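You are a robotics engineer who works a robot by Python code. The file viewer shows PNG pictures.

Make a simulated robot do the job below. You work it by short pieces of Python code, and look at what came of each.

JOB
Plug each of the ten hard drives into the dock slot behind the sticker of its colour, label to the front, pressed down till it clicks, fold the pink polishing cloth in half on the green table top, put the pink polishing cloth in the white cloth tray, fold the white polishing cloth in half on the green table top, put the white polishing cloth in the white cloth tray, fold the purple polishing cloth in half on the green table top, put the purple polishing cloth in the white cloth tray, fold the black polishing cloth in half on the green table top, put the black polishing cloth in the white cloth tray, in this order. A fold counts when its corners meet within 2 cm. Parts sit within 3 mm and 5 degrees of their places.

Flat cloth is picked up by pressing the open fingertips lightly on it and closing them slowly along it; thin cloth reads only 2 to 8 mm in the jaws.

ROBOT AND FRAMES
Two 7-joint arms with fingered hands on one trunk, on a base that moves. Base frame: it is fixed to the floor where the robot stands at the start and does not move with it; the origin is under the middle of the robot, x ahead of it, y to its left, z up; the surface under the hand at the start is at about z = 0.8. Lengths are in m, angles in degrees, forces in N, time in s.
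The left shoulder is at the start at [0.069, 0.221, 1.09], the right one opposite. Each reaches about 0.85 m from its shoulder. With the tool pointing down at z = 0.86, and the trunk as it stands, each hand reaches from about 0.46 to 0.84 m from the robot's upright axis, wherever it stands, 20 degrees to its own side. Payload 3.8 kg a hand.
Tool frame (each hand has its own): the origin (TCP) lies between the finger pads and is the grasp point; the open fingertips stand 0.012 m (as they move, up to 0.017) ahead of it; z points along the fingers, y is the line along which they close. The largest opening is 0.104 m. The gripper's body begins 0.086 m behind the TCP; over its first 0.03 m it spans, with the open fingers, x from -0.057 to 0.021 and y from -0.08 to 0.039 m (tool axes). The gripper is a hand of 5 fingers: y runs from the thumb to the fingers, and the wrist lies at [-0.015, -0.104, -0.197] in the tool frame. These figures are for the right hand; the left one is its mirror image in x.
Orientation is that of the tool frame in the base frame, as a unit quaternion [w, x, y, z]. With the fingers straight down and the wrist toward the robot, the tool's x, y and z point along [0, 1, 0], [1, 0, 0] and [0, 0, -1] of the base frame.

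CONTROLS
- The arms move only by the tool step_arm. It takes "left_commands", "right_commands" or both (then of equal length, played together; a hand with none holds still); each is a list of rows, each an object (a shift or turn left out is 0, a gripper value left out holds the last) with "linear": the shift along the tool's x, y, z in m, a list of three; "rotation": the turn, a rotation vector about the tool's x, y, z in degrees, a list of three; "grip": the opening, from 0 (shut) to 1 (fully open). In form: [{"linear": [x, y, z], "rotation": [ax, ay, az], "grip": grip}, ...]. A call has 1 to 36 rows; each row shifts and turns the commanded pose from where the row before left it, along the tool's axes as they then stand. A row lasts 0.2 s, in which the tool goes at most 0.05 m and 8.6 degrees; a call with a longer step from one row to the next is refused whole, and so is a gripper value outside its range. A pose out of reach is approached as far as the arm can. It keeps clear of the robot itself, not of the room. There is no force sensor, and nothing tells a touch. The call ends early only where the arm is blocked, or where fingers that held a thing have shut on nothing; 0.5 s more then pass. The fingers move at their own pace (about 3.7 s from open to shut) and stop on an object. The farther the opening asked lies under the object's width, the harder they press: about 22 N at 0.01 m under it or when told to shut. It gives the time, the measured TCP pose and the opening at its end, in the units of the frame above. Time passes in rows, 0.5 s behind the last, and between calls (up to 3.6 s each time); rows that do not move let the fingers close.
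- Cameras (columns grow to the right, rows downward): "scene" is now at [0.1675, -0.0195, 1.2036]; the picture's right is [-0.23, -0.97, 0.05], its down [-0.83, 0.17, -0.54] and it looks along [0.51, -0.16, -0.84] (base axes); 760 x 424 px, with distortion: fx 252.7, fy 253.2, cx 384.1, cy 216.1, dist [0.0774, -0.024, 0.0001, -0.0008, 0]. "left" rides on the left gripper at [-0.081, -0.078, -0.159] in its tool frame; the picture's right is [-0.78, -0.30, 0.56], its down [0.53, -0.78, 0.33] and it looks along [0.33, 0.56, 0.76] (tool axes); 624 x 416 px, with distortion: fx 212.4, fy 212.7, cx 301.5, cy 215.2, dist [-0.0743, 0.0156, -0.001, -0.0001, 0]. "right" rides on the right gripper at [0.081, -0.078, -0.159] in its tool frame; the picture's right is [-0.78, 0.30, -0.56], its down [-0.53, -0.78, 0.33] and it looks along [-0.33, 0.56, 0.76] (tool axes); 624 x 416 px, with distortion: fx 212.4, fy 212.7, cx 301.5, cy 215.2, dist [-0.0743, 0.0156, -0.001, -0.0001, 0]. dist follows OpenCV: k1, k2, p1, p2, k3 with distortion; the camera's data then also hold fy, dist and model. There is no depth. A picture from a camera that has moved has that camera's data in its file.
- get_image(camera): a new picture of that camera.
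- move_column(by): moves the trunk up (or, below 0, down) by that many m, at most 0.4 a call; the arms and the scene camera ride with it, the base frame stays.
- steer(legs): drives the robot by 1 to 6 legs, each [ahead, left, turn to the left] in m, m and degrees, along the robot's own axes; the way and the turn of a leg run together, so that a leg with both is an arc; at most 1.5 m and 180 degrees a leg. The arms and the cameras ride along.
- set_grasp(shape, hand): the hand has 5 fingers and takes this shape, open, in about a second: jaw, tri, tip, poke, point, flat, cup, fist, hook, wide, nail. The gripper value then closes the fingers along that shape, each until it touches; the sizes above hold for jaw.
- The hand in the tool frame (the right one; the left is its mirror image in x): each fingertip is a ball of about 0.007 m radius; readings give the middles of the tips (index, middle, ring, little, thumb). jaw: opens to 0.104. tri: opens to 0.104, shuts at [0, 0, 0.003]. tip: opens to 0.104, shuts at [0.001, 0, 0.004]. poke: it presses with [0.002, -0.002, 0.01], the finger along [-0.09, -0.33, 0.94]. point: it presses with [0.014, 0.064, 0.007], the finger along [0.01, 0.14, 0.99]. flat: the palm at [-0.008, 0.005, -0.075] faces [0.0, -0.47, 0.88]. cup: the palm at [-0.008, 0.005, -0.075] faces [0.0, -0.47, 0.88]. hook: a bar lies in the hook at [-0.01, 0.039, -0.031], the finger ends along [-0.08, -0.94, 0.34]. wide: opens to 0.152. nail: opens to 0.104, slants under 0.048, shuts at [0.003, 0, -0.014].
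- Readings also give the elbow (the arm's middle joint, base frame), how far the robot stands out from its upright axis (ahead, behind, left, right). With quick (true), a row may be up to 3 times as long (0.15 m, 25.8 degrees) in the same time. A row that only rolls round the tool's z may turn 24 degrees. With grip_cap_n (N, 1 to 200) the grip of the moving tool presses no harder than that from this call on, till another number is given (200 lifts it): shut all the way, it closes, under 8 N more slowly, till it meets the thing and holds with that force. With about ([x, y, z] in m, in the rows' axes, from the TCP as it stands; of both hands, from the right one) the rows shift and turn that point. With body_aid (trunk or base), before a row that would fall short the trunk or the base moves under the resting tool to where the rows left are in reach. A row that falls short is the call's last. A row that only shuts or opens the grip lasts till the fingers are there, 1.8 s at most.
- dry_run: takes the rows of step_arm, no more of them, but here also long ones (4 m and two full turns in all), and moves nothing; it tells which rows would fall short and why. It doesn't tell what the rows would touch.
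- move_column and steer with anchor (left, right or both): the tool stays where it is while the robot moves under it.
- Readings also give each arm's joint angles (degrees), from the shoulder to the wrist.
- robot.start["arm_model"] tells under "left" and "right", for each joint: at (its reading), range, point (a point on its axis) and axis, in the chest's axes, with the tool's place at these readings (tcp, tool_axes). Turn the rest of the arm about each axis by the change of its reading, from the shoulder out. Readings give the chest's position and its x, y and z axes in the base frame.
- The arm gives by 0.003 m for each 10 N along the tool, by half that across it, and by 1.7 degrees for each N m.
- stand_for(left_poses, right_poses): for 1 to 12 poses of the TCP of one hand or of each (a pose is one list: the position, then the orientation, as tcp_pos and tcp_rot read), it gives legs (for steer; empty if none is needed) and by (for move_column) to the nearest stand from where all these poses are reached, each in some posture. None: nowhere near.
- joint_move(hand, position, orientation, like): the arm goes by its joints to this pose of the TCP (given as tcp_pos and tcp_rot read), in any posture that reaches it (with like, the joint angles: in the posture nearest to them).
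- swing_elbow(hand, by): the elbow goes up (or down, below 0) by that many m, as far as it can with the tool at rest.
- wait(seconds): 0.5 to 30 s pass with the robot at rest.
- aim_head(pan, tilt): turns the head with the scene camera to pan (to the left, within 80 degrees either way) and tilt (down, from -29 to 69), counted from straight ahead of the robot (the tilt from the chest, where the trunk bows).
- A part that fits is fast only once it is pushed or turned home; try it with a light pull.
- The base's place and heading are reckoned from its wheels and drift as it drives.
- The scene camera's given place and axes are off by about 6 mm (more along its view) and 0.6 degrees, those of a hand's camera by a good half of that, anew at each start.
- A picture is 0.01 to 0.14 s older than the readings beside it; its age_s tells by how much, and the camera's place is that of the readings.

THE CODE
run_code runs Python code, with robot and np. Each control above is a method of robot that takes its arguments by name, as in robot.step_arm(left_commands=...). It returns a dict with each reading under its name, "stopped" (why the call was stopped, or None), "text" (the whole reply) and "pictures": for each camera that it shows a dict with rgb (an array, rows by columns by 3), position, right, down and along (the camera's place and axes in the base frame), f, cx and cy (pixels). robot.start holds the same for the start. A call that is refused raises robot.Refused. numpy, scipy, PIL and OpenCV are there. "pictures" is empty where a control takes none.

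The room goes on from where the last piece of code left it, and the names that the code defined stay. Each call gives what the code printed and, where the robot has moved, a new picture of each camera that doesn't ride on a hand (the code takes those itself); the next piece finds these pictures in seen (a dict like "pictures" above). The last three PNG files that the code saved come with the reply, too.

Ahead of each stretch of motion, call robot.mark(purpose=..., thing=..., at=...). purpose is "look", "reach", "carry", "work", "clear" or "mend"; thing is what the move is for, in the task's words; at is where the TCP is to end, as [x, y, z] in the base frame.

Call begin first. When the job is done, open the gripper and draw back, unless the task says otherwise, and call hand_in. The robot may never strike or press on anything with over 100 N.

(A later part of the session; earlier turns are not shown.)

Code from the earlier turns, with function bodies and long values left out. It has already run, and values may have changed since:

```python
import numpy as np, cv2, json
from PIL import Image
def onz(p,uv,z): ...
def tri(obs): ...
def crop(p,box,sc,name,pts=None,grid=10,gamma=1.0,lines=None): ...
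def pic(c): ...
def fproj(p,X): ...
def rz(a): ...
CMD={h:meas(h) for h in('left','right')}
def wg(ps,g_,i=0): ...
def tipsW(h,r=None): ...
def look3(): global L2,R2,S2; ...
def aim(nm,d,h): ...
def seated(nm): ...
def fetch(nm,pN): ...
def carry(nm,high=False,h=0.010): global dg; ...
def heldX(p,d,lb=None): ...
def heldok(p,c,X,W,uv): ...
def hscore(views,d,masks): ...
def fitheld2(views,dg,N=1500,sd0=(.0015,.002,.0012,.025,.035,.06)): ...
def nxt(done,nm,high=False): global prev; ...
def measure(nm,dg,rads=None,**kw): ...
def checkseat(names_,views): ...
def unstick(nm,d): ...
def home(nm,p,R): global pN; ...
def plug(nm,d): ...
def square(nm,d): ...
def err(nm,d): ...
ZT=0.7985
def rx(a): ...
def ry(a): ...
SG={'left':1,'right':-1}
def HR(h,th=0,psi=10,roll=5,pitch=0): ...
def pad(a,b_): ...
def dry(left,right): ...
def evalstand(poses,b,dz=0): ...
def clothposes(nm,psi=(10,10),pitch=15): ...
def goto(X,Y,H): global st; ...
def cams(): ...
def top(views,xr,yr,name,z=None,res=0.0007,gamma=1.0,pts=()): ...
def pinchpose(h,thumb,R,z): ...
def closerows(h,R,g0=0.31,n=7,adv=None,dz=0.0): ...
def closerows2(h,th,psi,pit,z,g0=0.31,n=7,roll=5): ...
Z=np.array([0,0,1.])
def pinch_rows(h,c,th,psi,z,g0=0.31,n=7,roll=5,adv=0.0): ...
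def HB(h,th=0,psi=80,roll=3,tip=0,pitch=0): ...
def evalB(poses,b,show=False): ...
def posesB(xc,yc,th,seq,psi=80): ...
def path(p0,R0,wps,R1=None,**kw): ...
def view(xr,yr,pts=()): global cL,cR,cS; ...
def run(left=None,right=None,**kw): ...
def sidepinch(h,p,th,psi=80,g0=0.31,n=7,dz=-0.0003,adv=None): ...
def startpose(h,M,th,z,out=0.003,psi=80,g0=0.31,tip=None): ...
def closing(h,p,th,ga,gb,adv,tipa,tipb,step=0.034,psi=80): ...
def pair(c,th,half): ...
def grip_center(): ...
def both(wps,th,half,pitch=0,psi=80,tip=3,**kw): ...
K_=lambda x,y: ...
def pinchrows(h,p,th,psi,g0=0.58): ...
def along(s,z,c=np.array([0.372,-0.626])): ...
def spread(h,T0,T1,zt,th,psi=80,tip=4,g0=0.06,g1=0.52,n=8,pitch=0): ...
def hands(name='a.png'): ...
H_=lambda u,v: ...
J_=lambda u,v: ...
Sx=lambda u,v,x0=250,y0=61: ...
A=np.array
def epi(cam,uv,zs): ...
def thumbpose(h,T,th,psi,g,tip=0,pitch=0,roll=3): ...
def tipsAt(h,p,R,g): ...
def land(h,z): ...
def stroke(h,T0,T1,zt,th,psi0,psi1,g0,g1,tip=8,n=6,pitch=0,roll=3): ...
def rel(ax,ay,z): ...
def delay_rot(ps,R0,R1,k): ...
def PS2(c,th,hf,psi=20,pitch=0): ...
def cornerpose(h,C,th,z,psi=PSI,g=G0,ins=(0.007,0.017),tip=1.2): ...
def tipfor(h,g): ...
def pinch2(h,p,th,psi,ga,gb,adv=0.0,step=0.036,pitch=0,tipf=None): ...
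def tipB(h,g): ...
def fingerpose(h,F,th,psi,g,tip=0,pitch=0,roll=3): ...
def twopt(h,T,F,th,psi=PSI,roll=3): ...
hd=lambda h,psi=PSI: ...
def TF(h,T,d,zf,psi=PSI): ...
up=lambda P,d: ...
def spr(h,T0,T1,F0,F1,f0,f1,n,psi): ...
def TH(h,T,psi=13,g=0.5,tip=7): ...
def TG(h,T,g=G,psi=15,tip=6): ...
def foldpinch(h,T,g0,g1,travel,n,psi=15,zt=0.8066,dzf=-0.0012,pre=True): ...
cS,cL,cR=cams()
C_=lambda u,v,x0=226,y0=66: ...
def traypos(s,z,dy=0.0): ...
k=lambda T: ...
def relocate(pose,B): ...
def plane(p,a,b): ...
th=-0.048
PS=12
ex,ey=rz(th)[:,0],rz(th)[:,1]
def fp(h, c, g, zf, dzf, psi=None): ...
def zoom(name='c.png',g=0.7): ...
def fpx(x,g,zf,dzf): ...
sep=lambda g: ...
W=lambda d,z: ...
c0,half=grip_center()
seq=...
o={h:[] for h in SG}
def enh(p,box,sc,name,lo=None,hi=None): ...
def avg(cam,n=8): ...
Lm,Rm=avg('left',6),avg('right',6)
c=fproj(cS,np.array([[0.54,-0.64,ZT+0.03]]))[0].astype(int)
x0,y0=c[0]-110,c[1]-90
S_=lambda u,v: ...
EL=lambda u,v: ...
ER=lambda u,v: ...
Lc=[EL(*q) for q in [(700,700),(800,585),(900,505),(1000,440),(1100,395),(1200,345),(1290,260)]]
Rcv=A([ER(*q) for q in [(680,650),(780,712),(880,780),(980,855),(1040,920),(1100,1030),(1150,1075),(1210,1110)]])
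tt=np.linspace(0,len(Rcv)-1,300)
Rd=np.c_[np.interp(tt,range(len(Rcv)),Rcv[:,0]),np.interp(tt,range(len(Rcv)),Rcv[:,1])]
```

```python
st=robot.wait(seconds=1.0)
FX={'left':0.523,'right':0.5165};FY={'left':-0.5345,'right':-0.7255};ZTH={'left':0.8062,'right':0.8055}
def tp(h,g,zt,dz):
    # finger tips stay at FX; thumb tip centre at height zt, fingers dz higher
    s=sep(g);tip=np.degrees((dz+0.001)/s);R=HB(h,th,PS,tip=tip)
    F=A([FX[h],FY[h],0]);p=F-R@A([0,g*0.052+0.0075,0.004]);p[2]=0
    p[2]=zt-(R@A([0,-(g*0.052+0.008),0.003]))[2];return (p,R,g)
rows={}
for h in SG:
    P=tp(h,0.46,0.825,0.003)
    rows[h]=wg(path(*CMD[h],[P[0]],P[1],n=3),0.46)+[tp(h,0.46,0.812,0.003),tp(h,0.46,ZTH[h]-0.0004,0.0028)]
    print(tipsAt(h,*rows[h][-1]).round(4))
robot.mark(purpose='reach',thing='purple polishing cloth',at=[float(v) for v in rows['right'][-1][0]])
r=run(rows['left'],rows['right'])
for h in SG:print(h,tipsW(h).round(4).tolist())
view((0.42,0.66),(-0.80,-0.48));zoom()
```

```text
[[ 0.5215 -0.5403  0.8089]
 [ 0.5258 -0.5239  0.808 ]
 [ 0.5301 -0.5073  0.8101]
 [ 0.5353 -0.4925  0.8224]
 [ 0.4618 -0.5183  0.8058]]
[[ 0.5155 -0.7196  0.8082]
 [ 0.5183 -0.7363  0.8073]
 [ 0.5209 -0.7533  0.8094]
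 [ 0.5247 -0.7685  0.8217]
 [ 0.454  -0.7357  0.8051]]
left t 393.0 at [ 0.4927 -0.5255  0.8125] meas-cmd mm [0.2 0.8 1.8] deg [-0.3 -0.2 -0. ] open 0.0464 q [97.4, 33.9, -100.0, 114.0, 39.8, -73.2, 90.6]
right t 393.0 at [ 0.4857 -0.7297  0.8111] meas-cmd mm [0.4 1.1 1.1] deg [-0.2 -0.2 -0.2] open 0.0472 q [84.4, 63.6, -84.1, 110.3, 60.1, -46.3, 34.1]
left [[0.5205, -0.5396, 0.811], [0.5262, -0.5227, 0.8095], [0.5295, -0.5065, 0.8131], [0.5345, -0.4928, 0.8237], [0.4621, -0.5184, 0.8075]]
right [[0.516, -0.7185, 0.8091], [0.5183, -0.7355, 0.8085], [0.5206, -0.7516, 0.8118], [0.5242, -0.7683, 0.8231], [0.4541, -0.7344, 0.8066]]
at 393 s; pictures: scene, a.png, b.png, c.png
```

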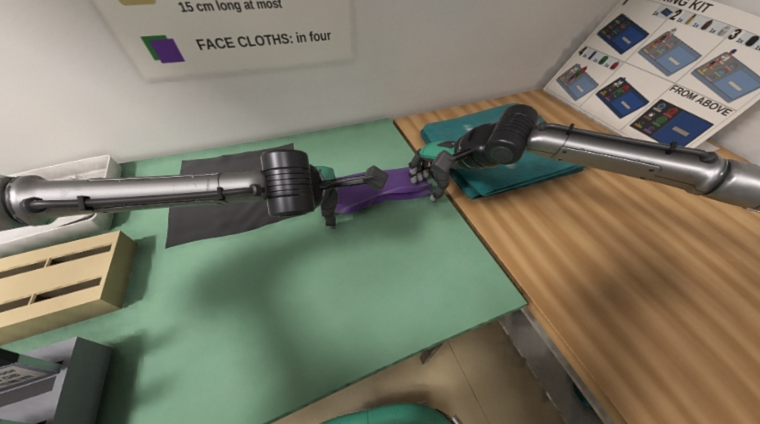

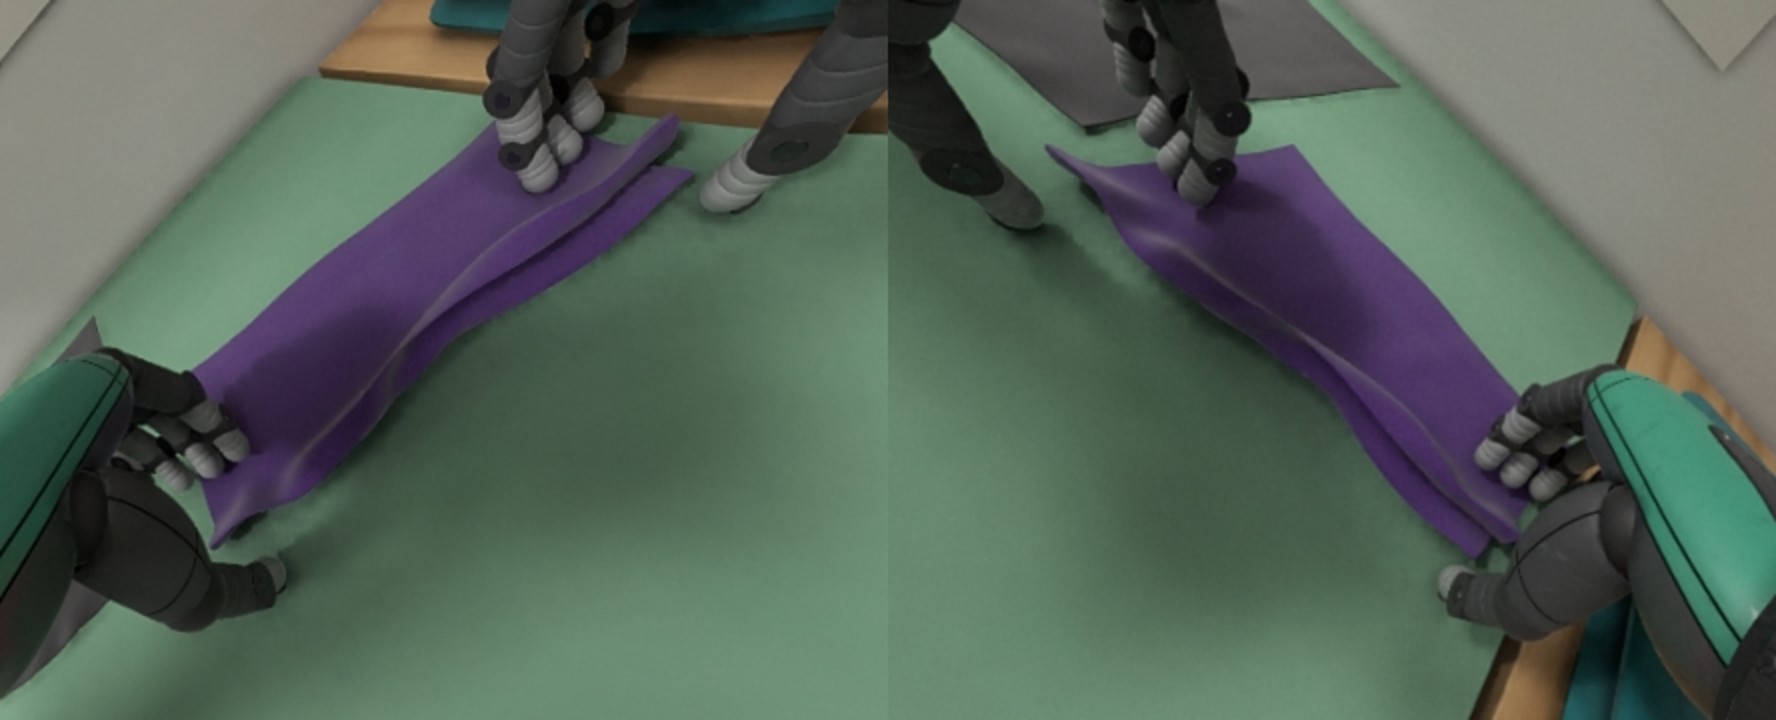

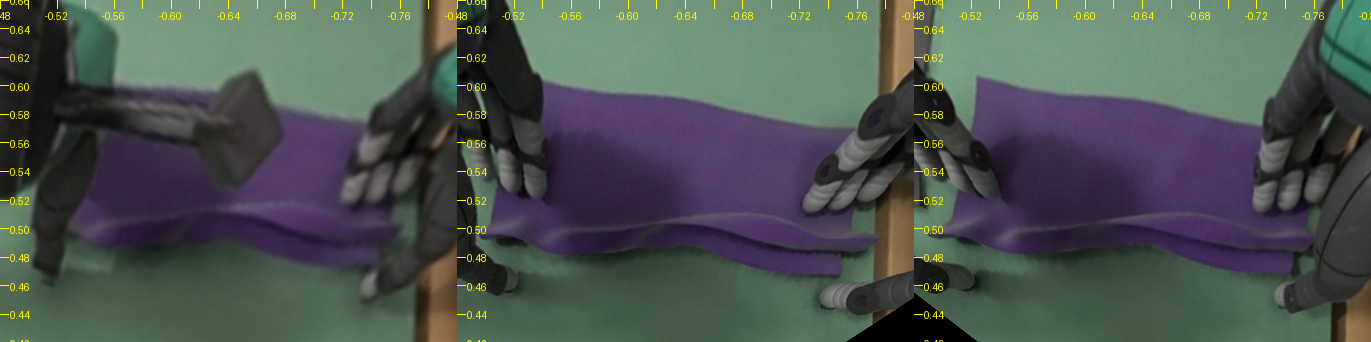

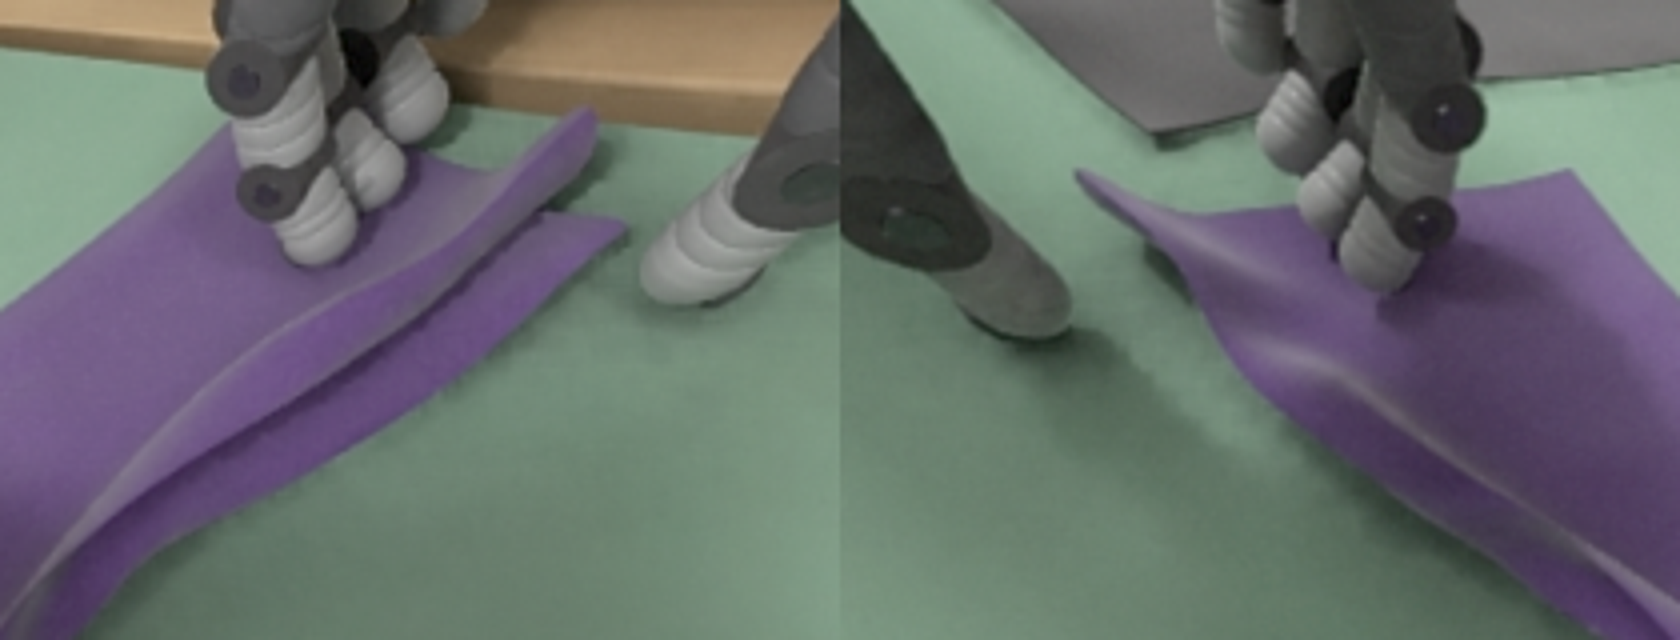

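```python
ZTH={'left':0.8066,'right':0.8057}
rows={h:[tp(h,g,ZTH[h],0.0018) for g in np.linspace(0.425,0.17,8)] for h in SG}
robot.mark(purpose='reach',thing='purple polishing cloth',at=[float(v) for v in rows['right'][-1][0]])
r=run(rows['left'],rows['right'])
for h in SG:print(h,tipsW(h).round(4).tolist())
view((0.42,0.66),(-0.80,-0.48));zoom()
```

```text
left t 395.1 at [ 0.5066 -0.5294  0.812 ] meas-cmd mm [-0.4  0.7  1. ] deg [ 0.3  0.2 -0.2] open 0.0198 q [97.1, 32.9, -99.8, 111.4, 39.1, -72.2, 89.4]
right t 395.1 at [ 0.5001 -0.7276  0.8114] meas-cmd mm [-0.   0.8  1.3] deg [ 0.   0.2 -0.1] open 0.0181 q [84.1, 61.5, -83.6, 107.7, 60.0, -45.3, 33.6]
left [[0.5214, -0.5392, 0.8094], [0.5261, -0.5232, 0.8092], [0.5279, -0.5059, 0.8117], [0.5325, -0.4925, 0.8228], [0.4917, -0.5254, 0.8087]]
right [[0.513, -0.7195, 0.8102], [0.5188, -0.7365, 0.8091], [0.5172, -0.7519, 0.8105], [0.5222, -0.7675, 0.8228], [0.4896, -0.7279, 0.8084]]
at 395 s; pictures: scene, a.png, b.png, c.png
```

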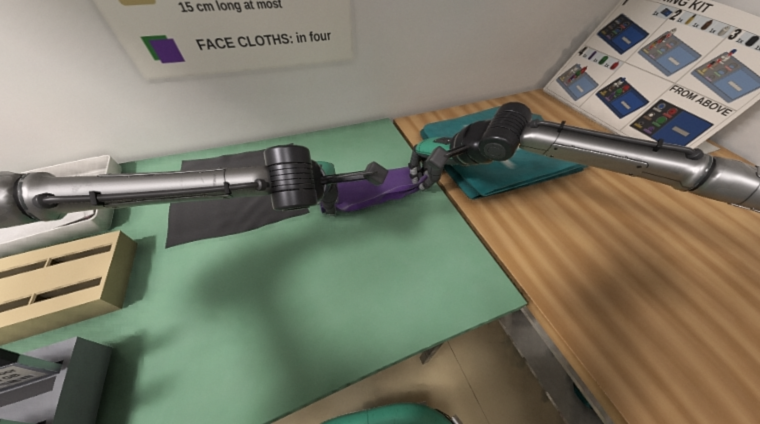

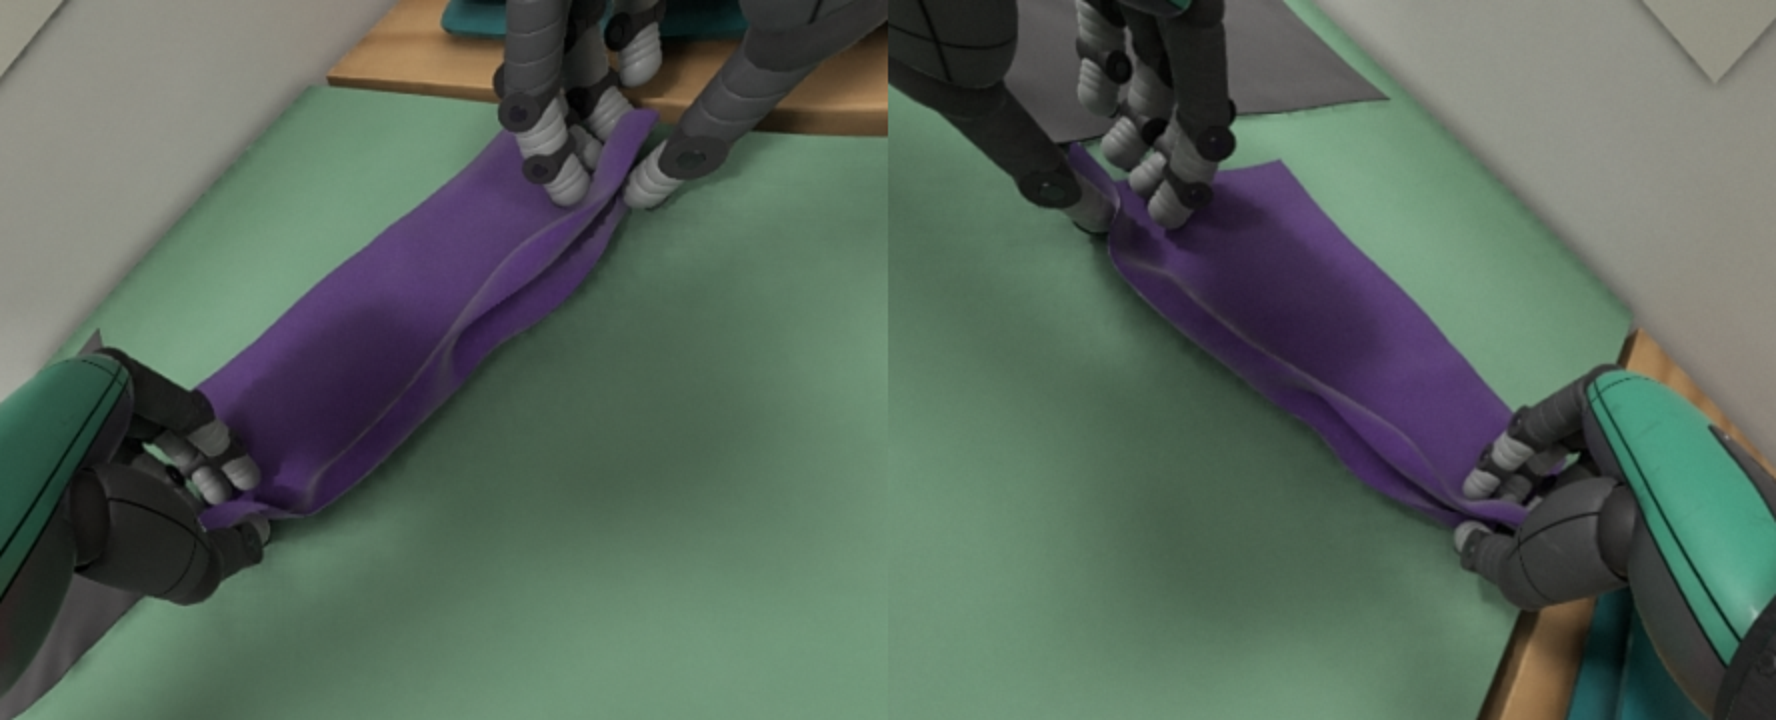

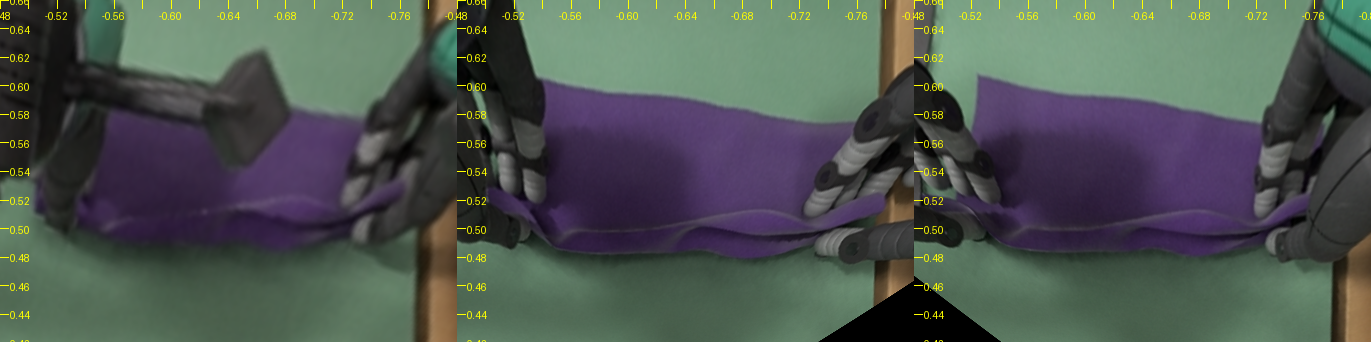

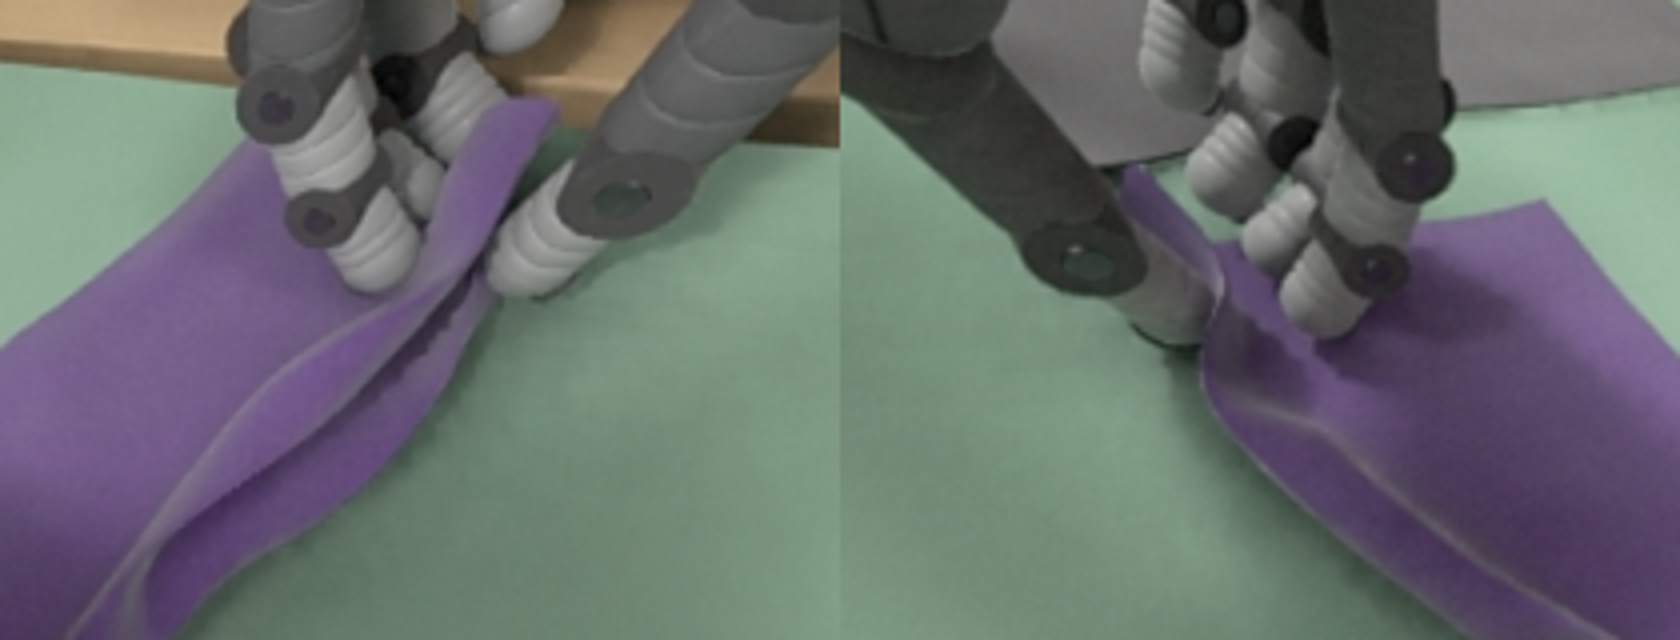

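```python
rows={}
for h in SG:
    p,R=CMD[h];yv=HB(h,th,PS,0)[:,1]
    rows[h]=[(p+yv*0.0088*f,R,0.17*(1-f)) for f in (0.25,0.5,0.75,1)]
    rows[h]+=[rows[h][-1]]*2
robot.mark(purpose='reach',thing='purple polishing cloth',at=[float(v) for v in rows['right'][-1][0]])
r=run(rows['left'],rows['right'])
if min(st['left_opening'],st['right_opening'])>0.002:
    robot.mark(purpose='carry',thing='purple polishing cloth',at=[0.52,-0.727,0.855])
    rows={}
    for h in SG:
        p,R=CMD[h];rows[h]=path(p,R,[p+Z*0.02+ex*0.002,p+Z*0.045+ex*0.010],HB(h,th,PS,tip=0),n=3)
    r=run(rows['left'],rows['right'])
view((0.42,0.66),(-0.80,-0.48));zoom()
```

```text
left t 397.4 at [ 0.5155 -0.5314  0.8134] meas-cmd mm [0.  0.9 2.4] deg [ 0.1  0.1 -0.1] open 0.0 q [96.8, 32.4, -99.5, 109.3, 39.5, -71.1, 88.2]
right t 397.4 at [ 0.5081 -0.7257  0.8114] meas-cmd mm [-0.7  1.3  1.3] deg [ 0.1  0.1 -0. ] open 0.006 q [85.1, 59.8, -84.8, 105.6, 60.4, -44.7, 33.4]
at 398 s; pictures: scene, a.png, b.png, c.png
```

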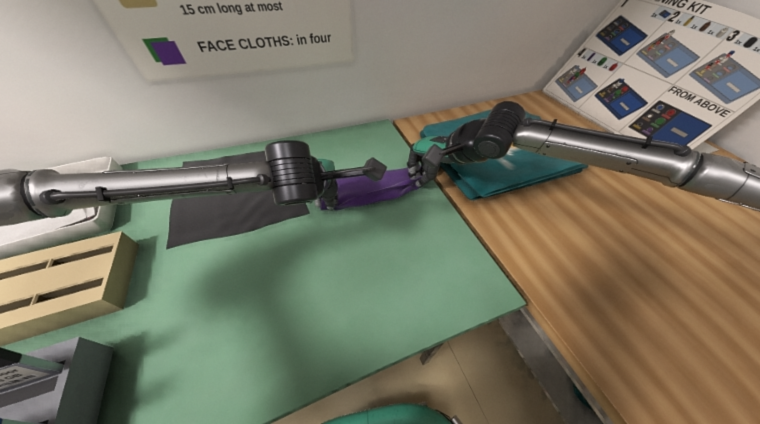

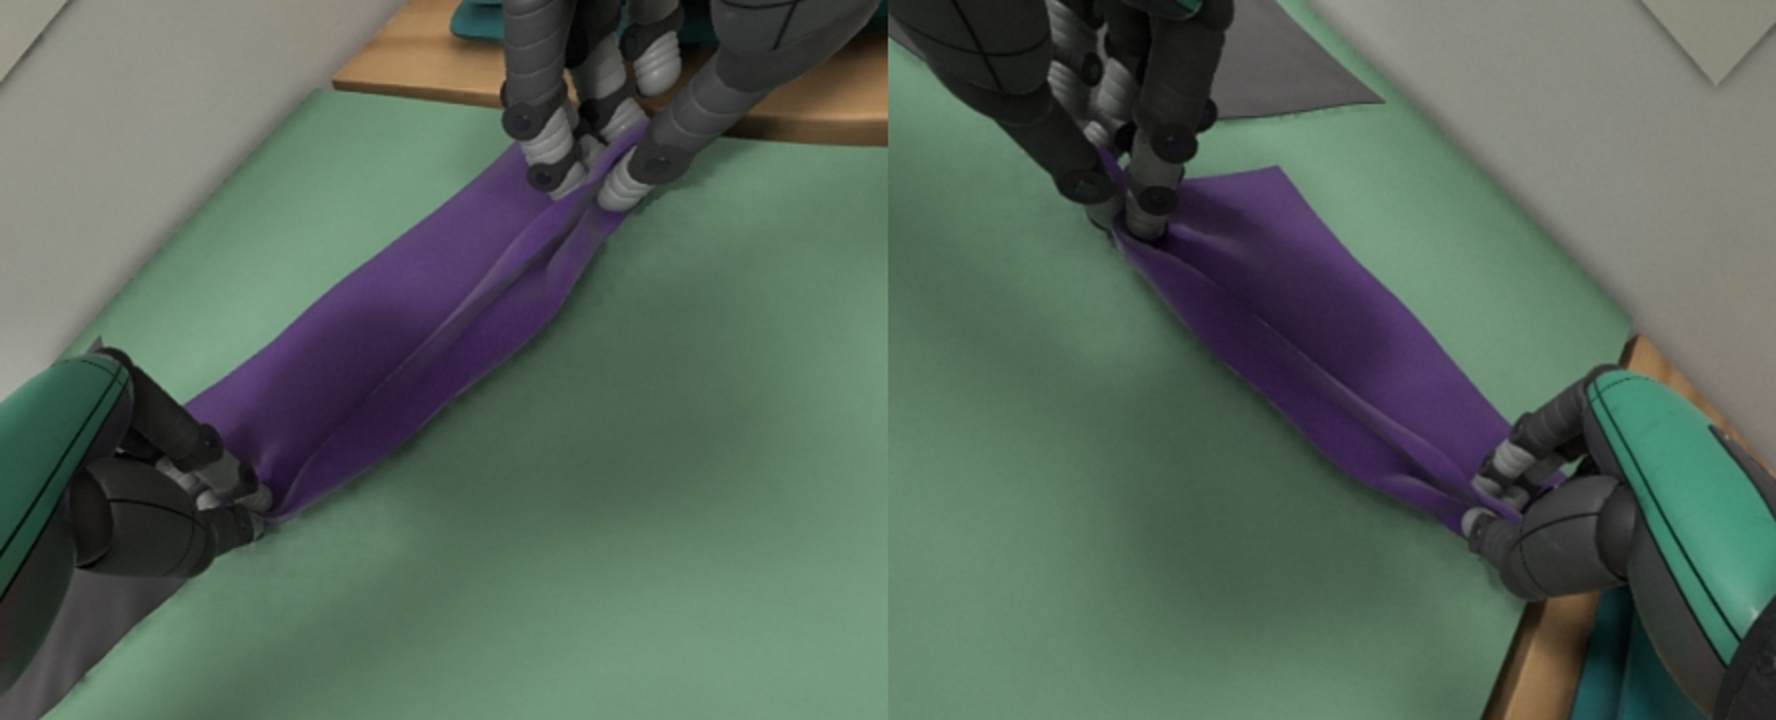

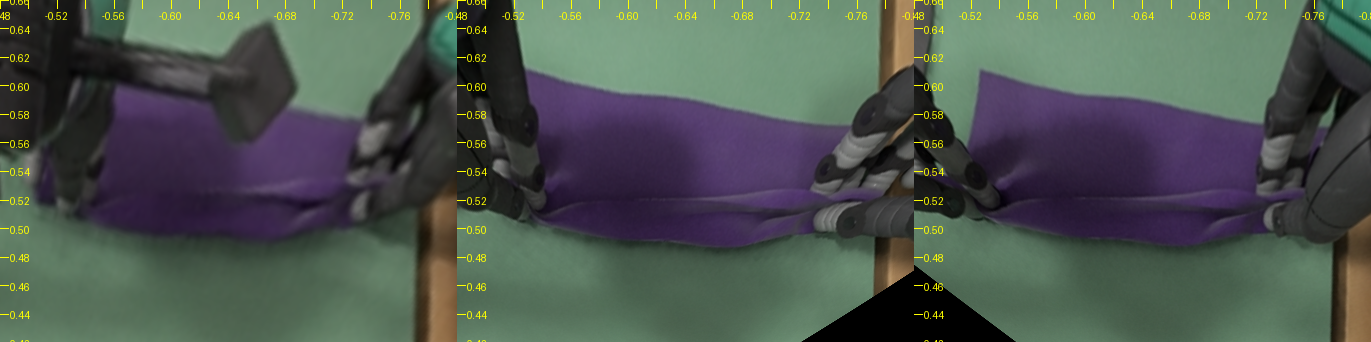

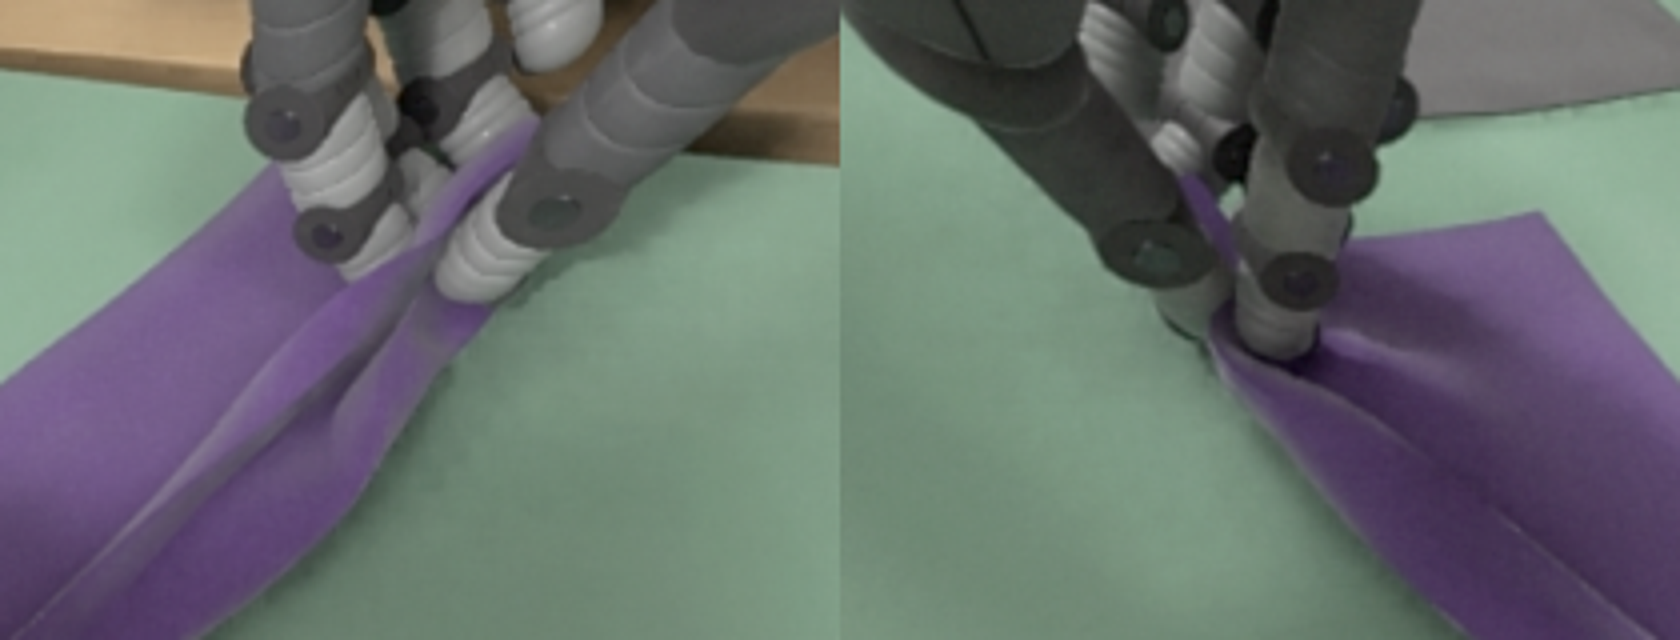

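```python
print(st['left_fingertips'])
robot.mark(purpose='carry',thing='purple polishing cloth',at=[0.52,-0.727,0.855])
rows={}
for h in SG:
    p,R=CMD[h];rows[h]=path(p,R,[p+Z*0.02+ex*0.002,p+Z*0.042+ex*0.010],HB(h,th,PS,tip=0),n=4)
r=run(rows['left'],rows['right'])
view((0.42,0.66),(-0.80,-0.48));zoom();print(st['left_fingertips'])
```

```text
[[-0.0091, 0.0033, 0.0041], [0.011, 0.0041, 0.0046], [0.0278, -0.0002, 0.0018], [0.0429, 0.0023, -0.0127], [-0.0002, -0.0093, 0.004]]
left t 399.3 at [ 0.5258 -0.5322  0.8541] meas-cmd mm [0.3 0.6 1.1] deg [-0.2  0.2 -0. ] open 0.0 q [100.1, 32.1, -94.4, 105.7, 51.4, -73.0, 80.2]
right t 399.3 at [ 0.5189 -0.7263  0.8532] meas-cmd mm [0.1 1.1 1.1] deg [-0.   0.2 -0.2] open 0.006 q [90.3, 56.2, -82.1, 101.5, 69.7, -54.8, 28.0]
[[-0.0056, 0.0029, 0.0045], [0.013, 0.005, 0.005], [0.0278, -0.0002, 0.0018], [0.0429, 0.0023, -0.0127], [0.0035, -0.0068, 0.0031]]
at 400 s; pictures: scene, a.png, b.png, c.png
```

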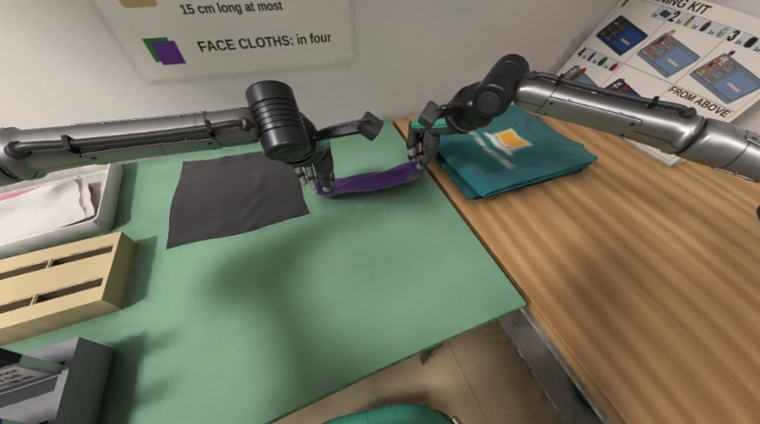

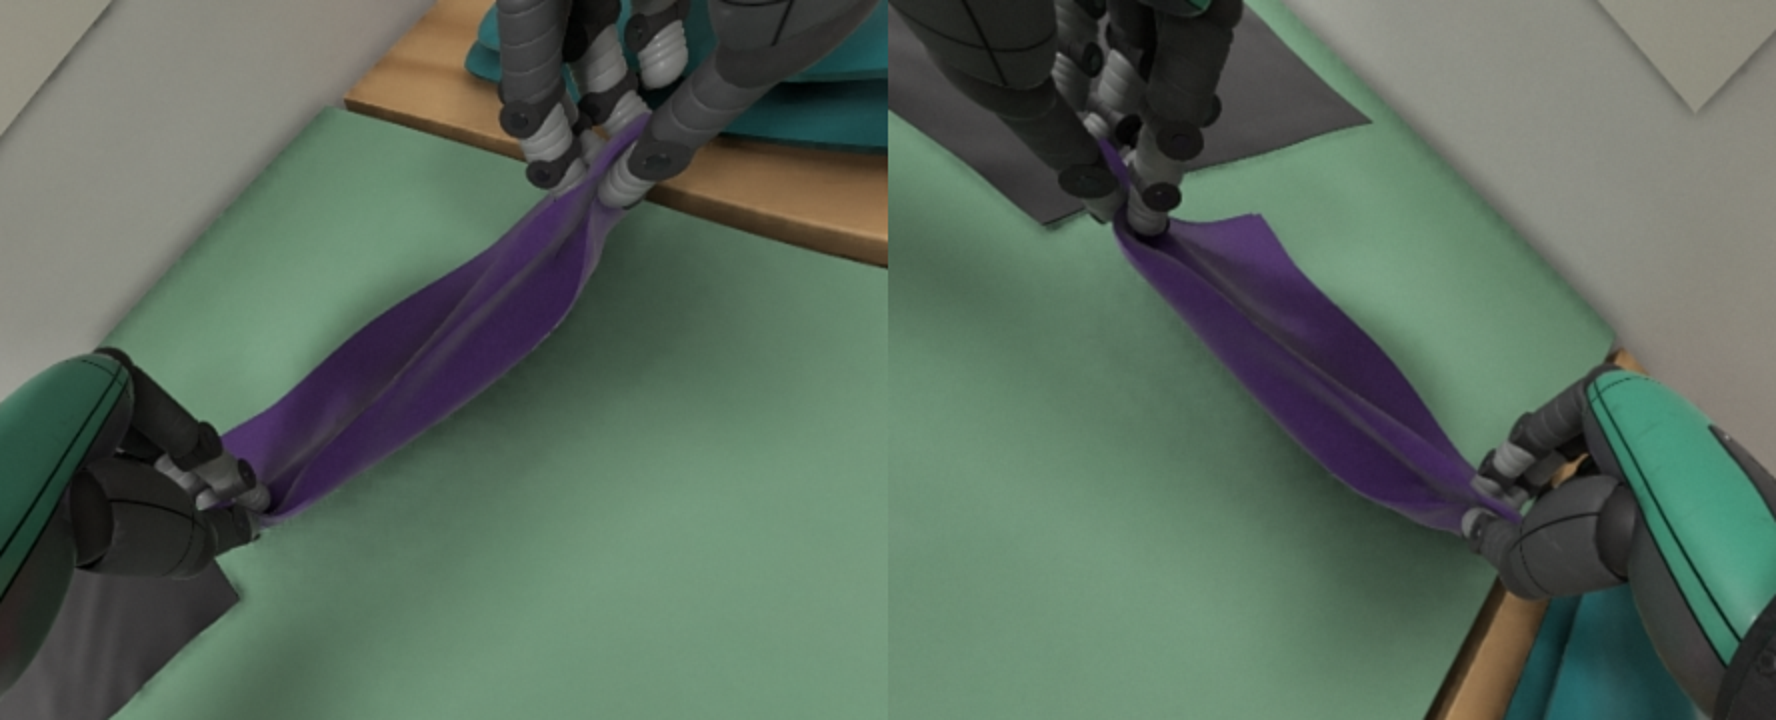

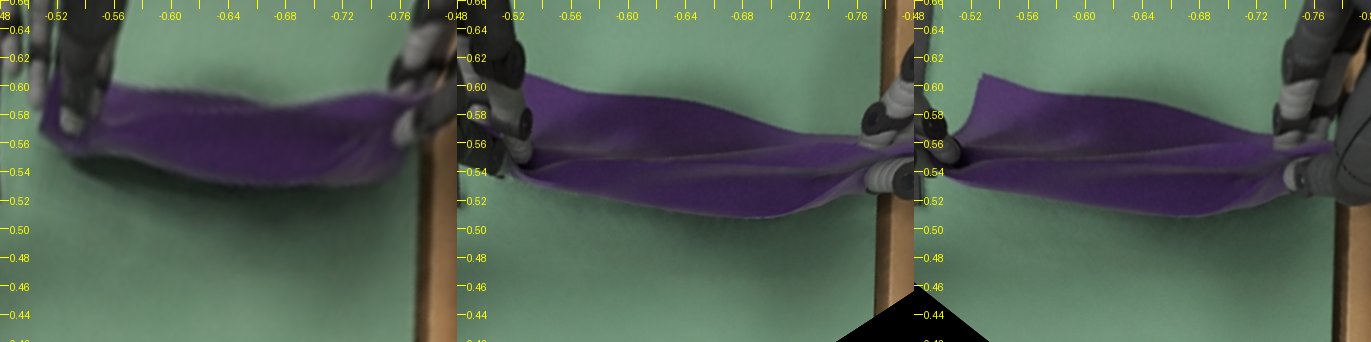

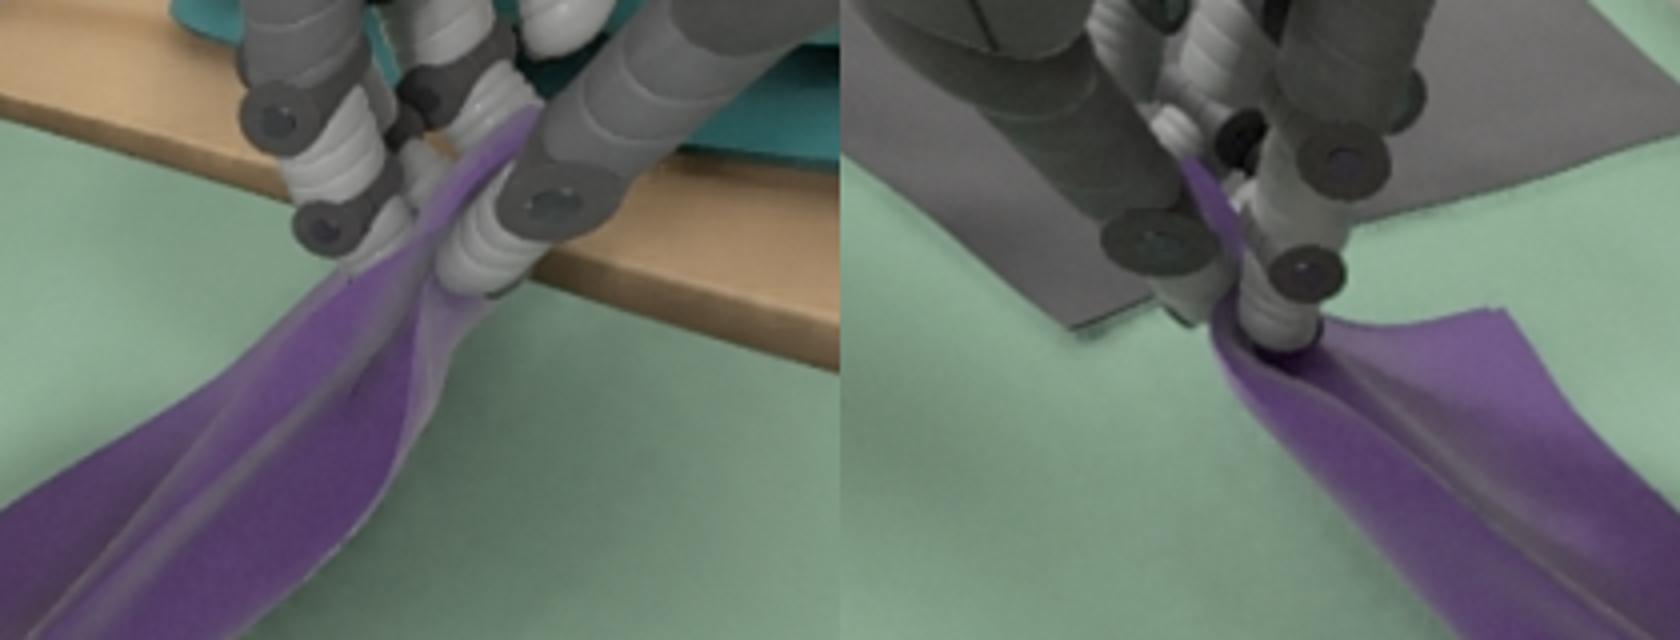

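```python
bx,by,bh=st['robot x, y, heading'];thb=np.radians(bh)
c0,half=grip_center();print(half)
tgt=rel(0.615,-0.005,0.965)
robot.mark(purpose='carry',thing='purple polishing cloth',at=[0.62,-0.065,0.965])
W_=pair(tgt,thb,half)
rows={}
for h in SG:
    p,R=CMD[h]
    ps=path(p,R,[p+Z*0.06+ex*0.03,W_[h]],n=7)
    rows[h]=delay_rot(ps,R,HB(h,thb,PS+2,tip=0),2)
print([round(np.linalg.norm(a[0]-b[0]),4) for a,b in zip(rows['left'],rows['right'])])
# keep the span constant
for i,(a,b) in enumerate(zip(rows['left'],rows['right'])):
    m=(a[0]+b[0])/2;u=(a[0]-b[0]);u/=np.linalg.norm(u);rows['left'][i]=(m+u*half,a[1]);rows['right'][i]=(m-u*half,b[1])
if dry(rows['left'],rows['right']):
    r=run(rows['left'],rows['right'])
    look3();cS,cL,cR=cams();hands('a.png')
    q=fproj(cS,A([tgt-Z*0.05]))[0].astype(int);crop(cS,(q[0]-95,q[1]-55,q[0]+95,q[1]+55),8,'b.png',gamma=0.7)
```

```text
0.09738648486918816
[np.float64(0.1948), np.float64(0.1948), np.float64(0.1953), np.float64(0.1947), np.float64(0.1941), np.float64(0.1945), np.float64(0.1948)]
every row is in reach
left t 401.8 at [ 0.6021 -0.471   0.9664] meas-cmd mm [0.8 1.3 1.4] deg [-0.2  0.2  0.1] open 0.0 q [108.5, 41.2, -86.5, 95.1, 73.1, -67.5, 44.5]
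right t 401.8 at [ 0.5567 -0.6609  0.9655] meas-cmd mm [0.2 0.9 0.5] deg [-0.1 -0.   0.2] open 0.0059 q [103.0, 41.9, -79.5, 95.7, 69.8, -70.9, 42.6]
at 402 s; pictures: scene, a.png, b.png
```

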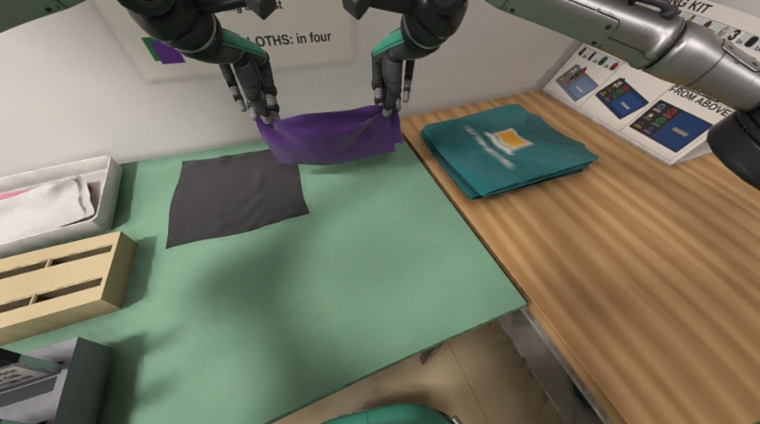

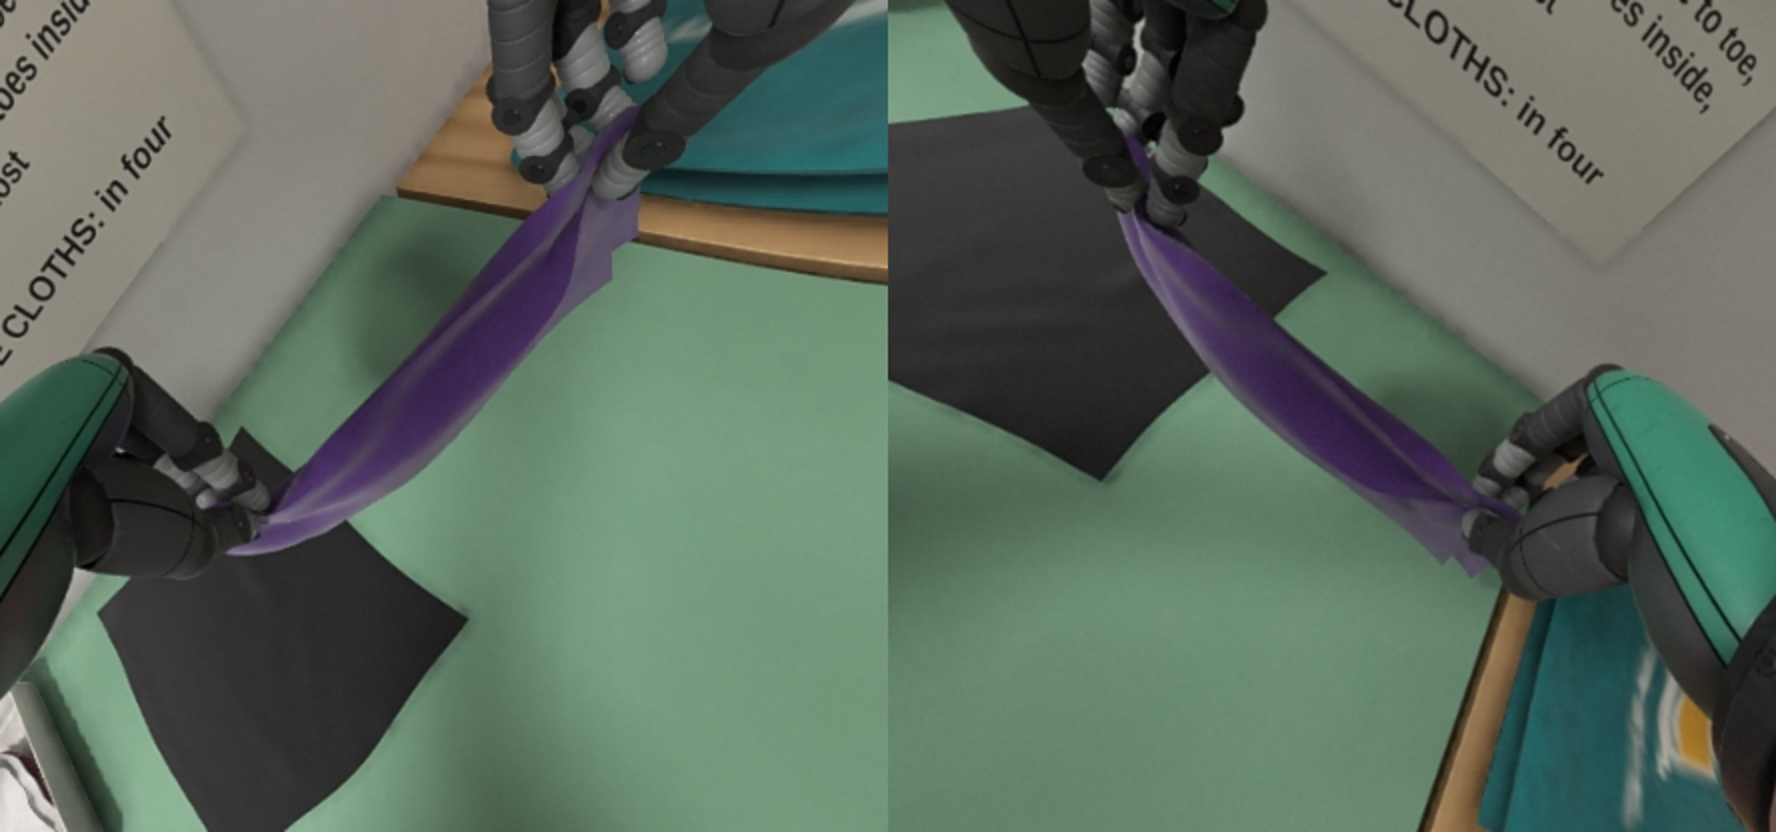

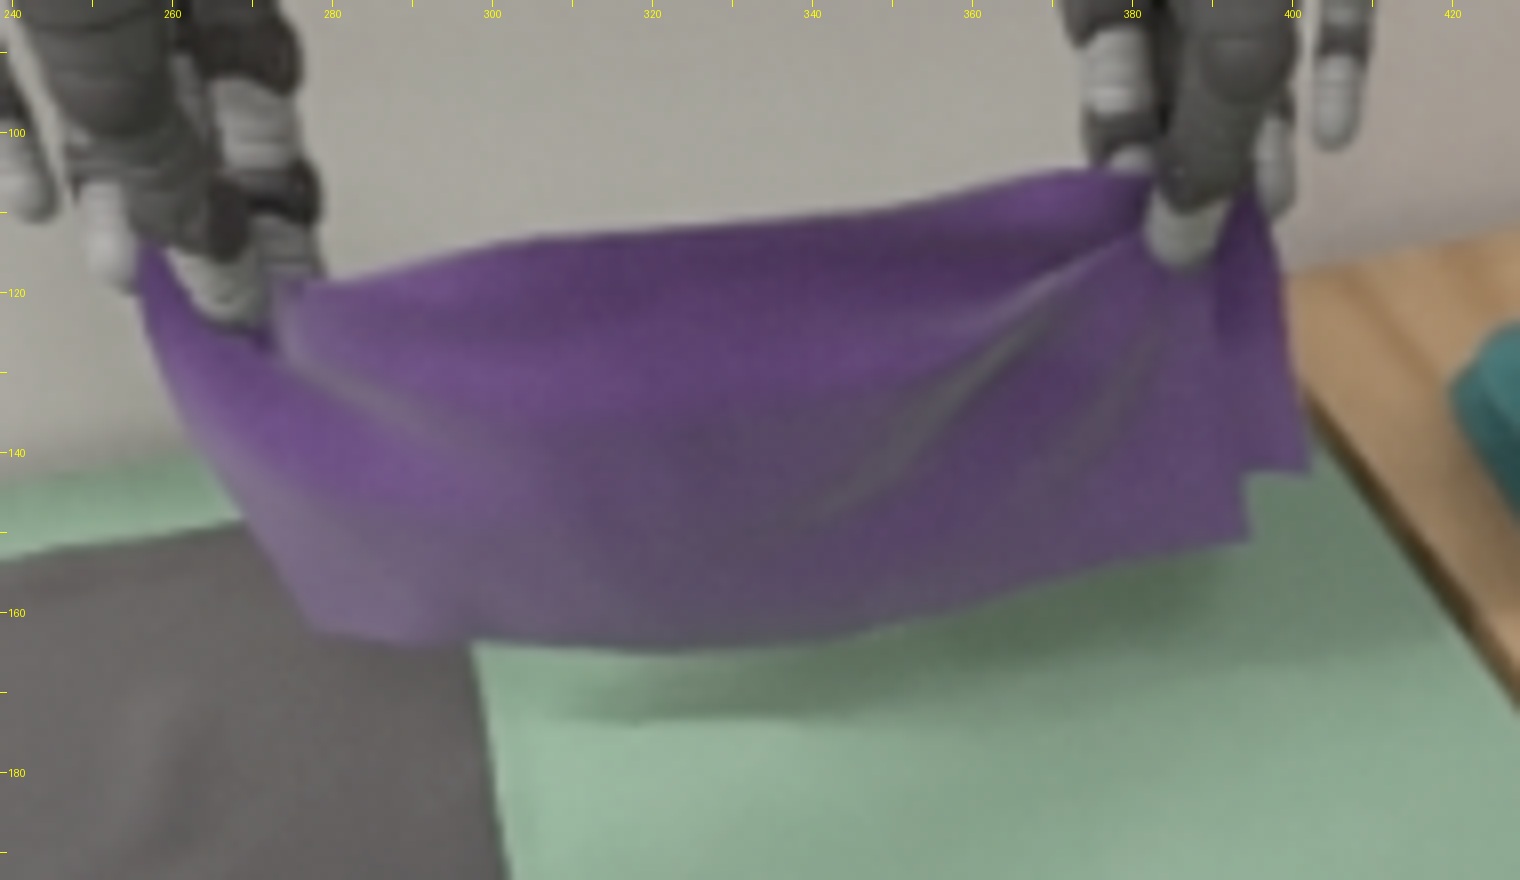

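```python
a=tri([(cS,A([394.6,151.2])),(cL,H_(612,279)),(cR,J_(1443,564))]);b=tri([(cS,A([402.2,142.6])),(cL,H_(638,237)),(cR,J_(1471,576))])
print(a,b,(a[0]-b[0]).round(4),np.linalg.norm(a[0]-b[0]))
print(tri([(cL,H_(612,279)),(cR,J_(1443,564))])[0]-tri([(cL,H_(638,237)),(cR,J_(1471,576))])[0])
print(rz(-thb)@(a[0]-CMD['right'][0]),rz(-thb)@(b[0]-CMD['right'][0]))
```

```text
(array([ 0.54873825, -0.68491794,  0.87809562]), [array([ 0.7, -0.3]), array([-2.1, -1.6]), array([-2.5,  1. ])]) (array([ 0.54499345, -0.69802796,  0.89753333]), [array([0.3, 0. ]), array([-1.5, -1.8]), array([-1.8,  0.9])]) [ 0.0037  0.0131 -0.0194] 0.023742805385834852
[ 0.0037627   0.01276153 -0.01953158]
[-0.00219245 -0.02425182 -0.08690438] [-0.00282086 -0.03787171 -0.06746667]
at 402 s; pictures: none, as the robot has not moved
```

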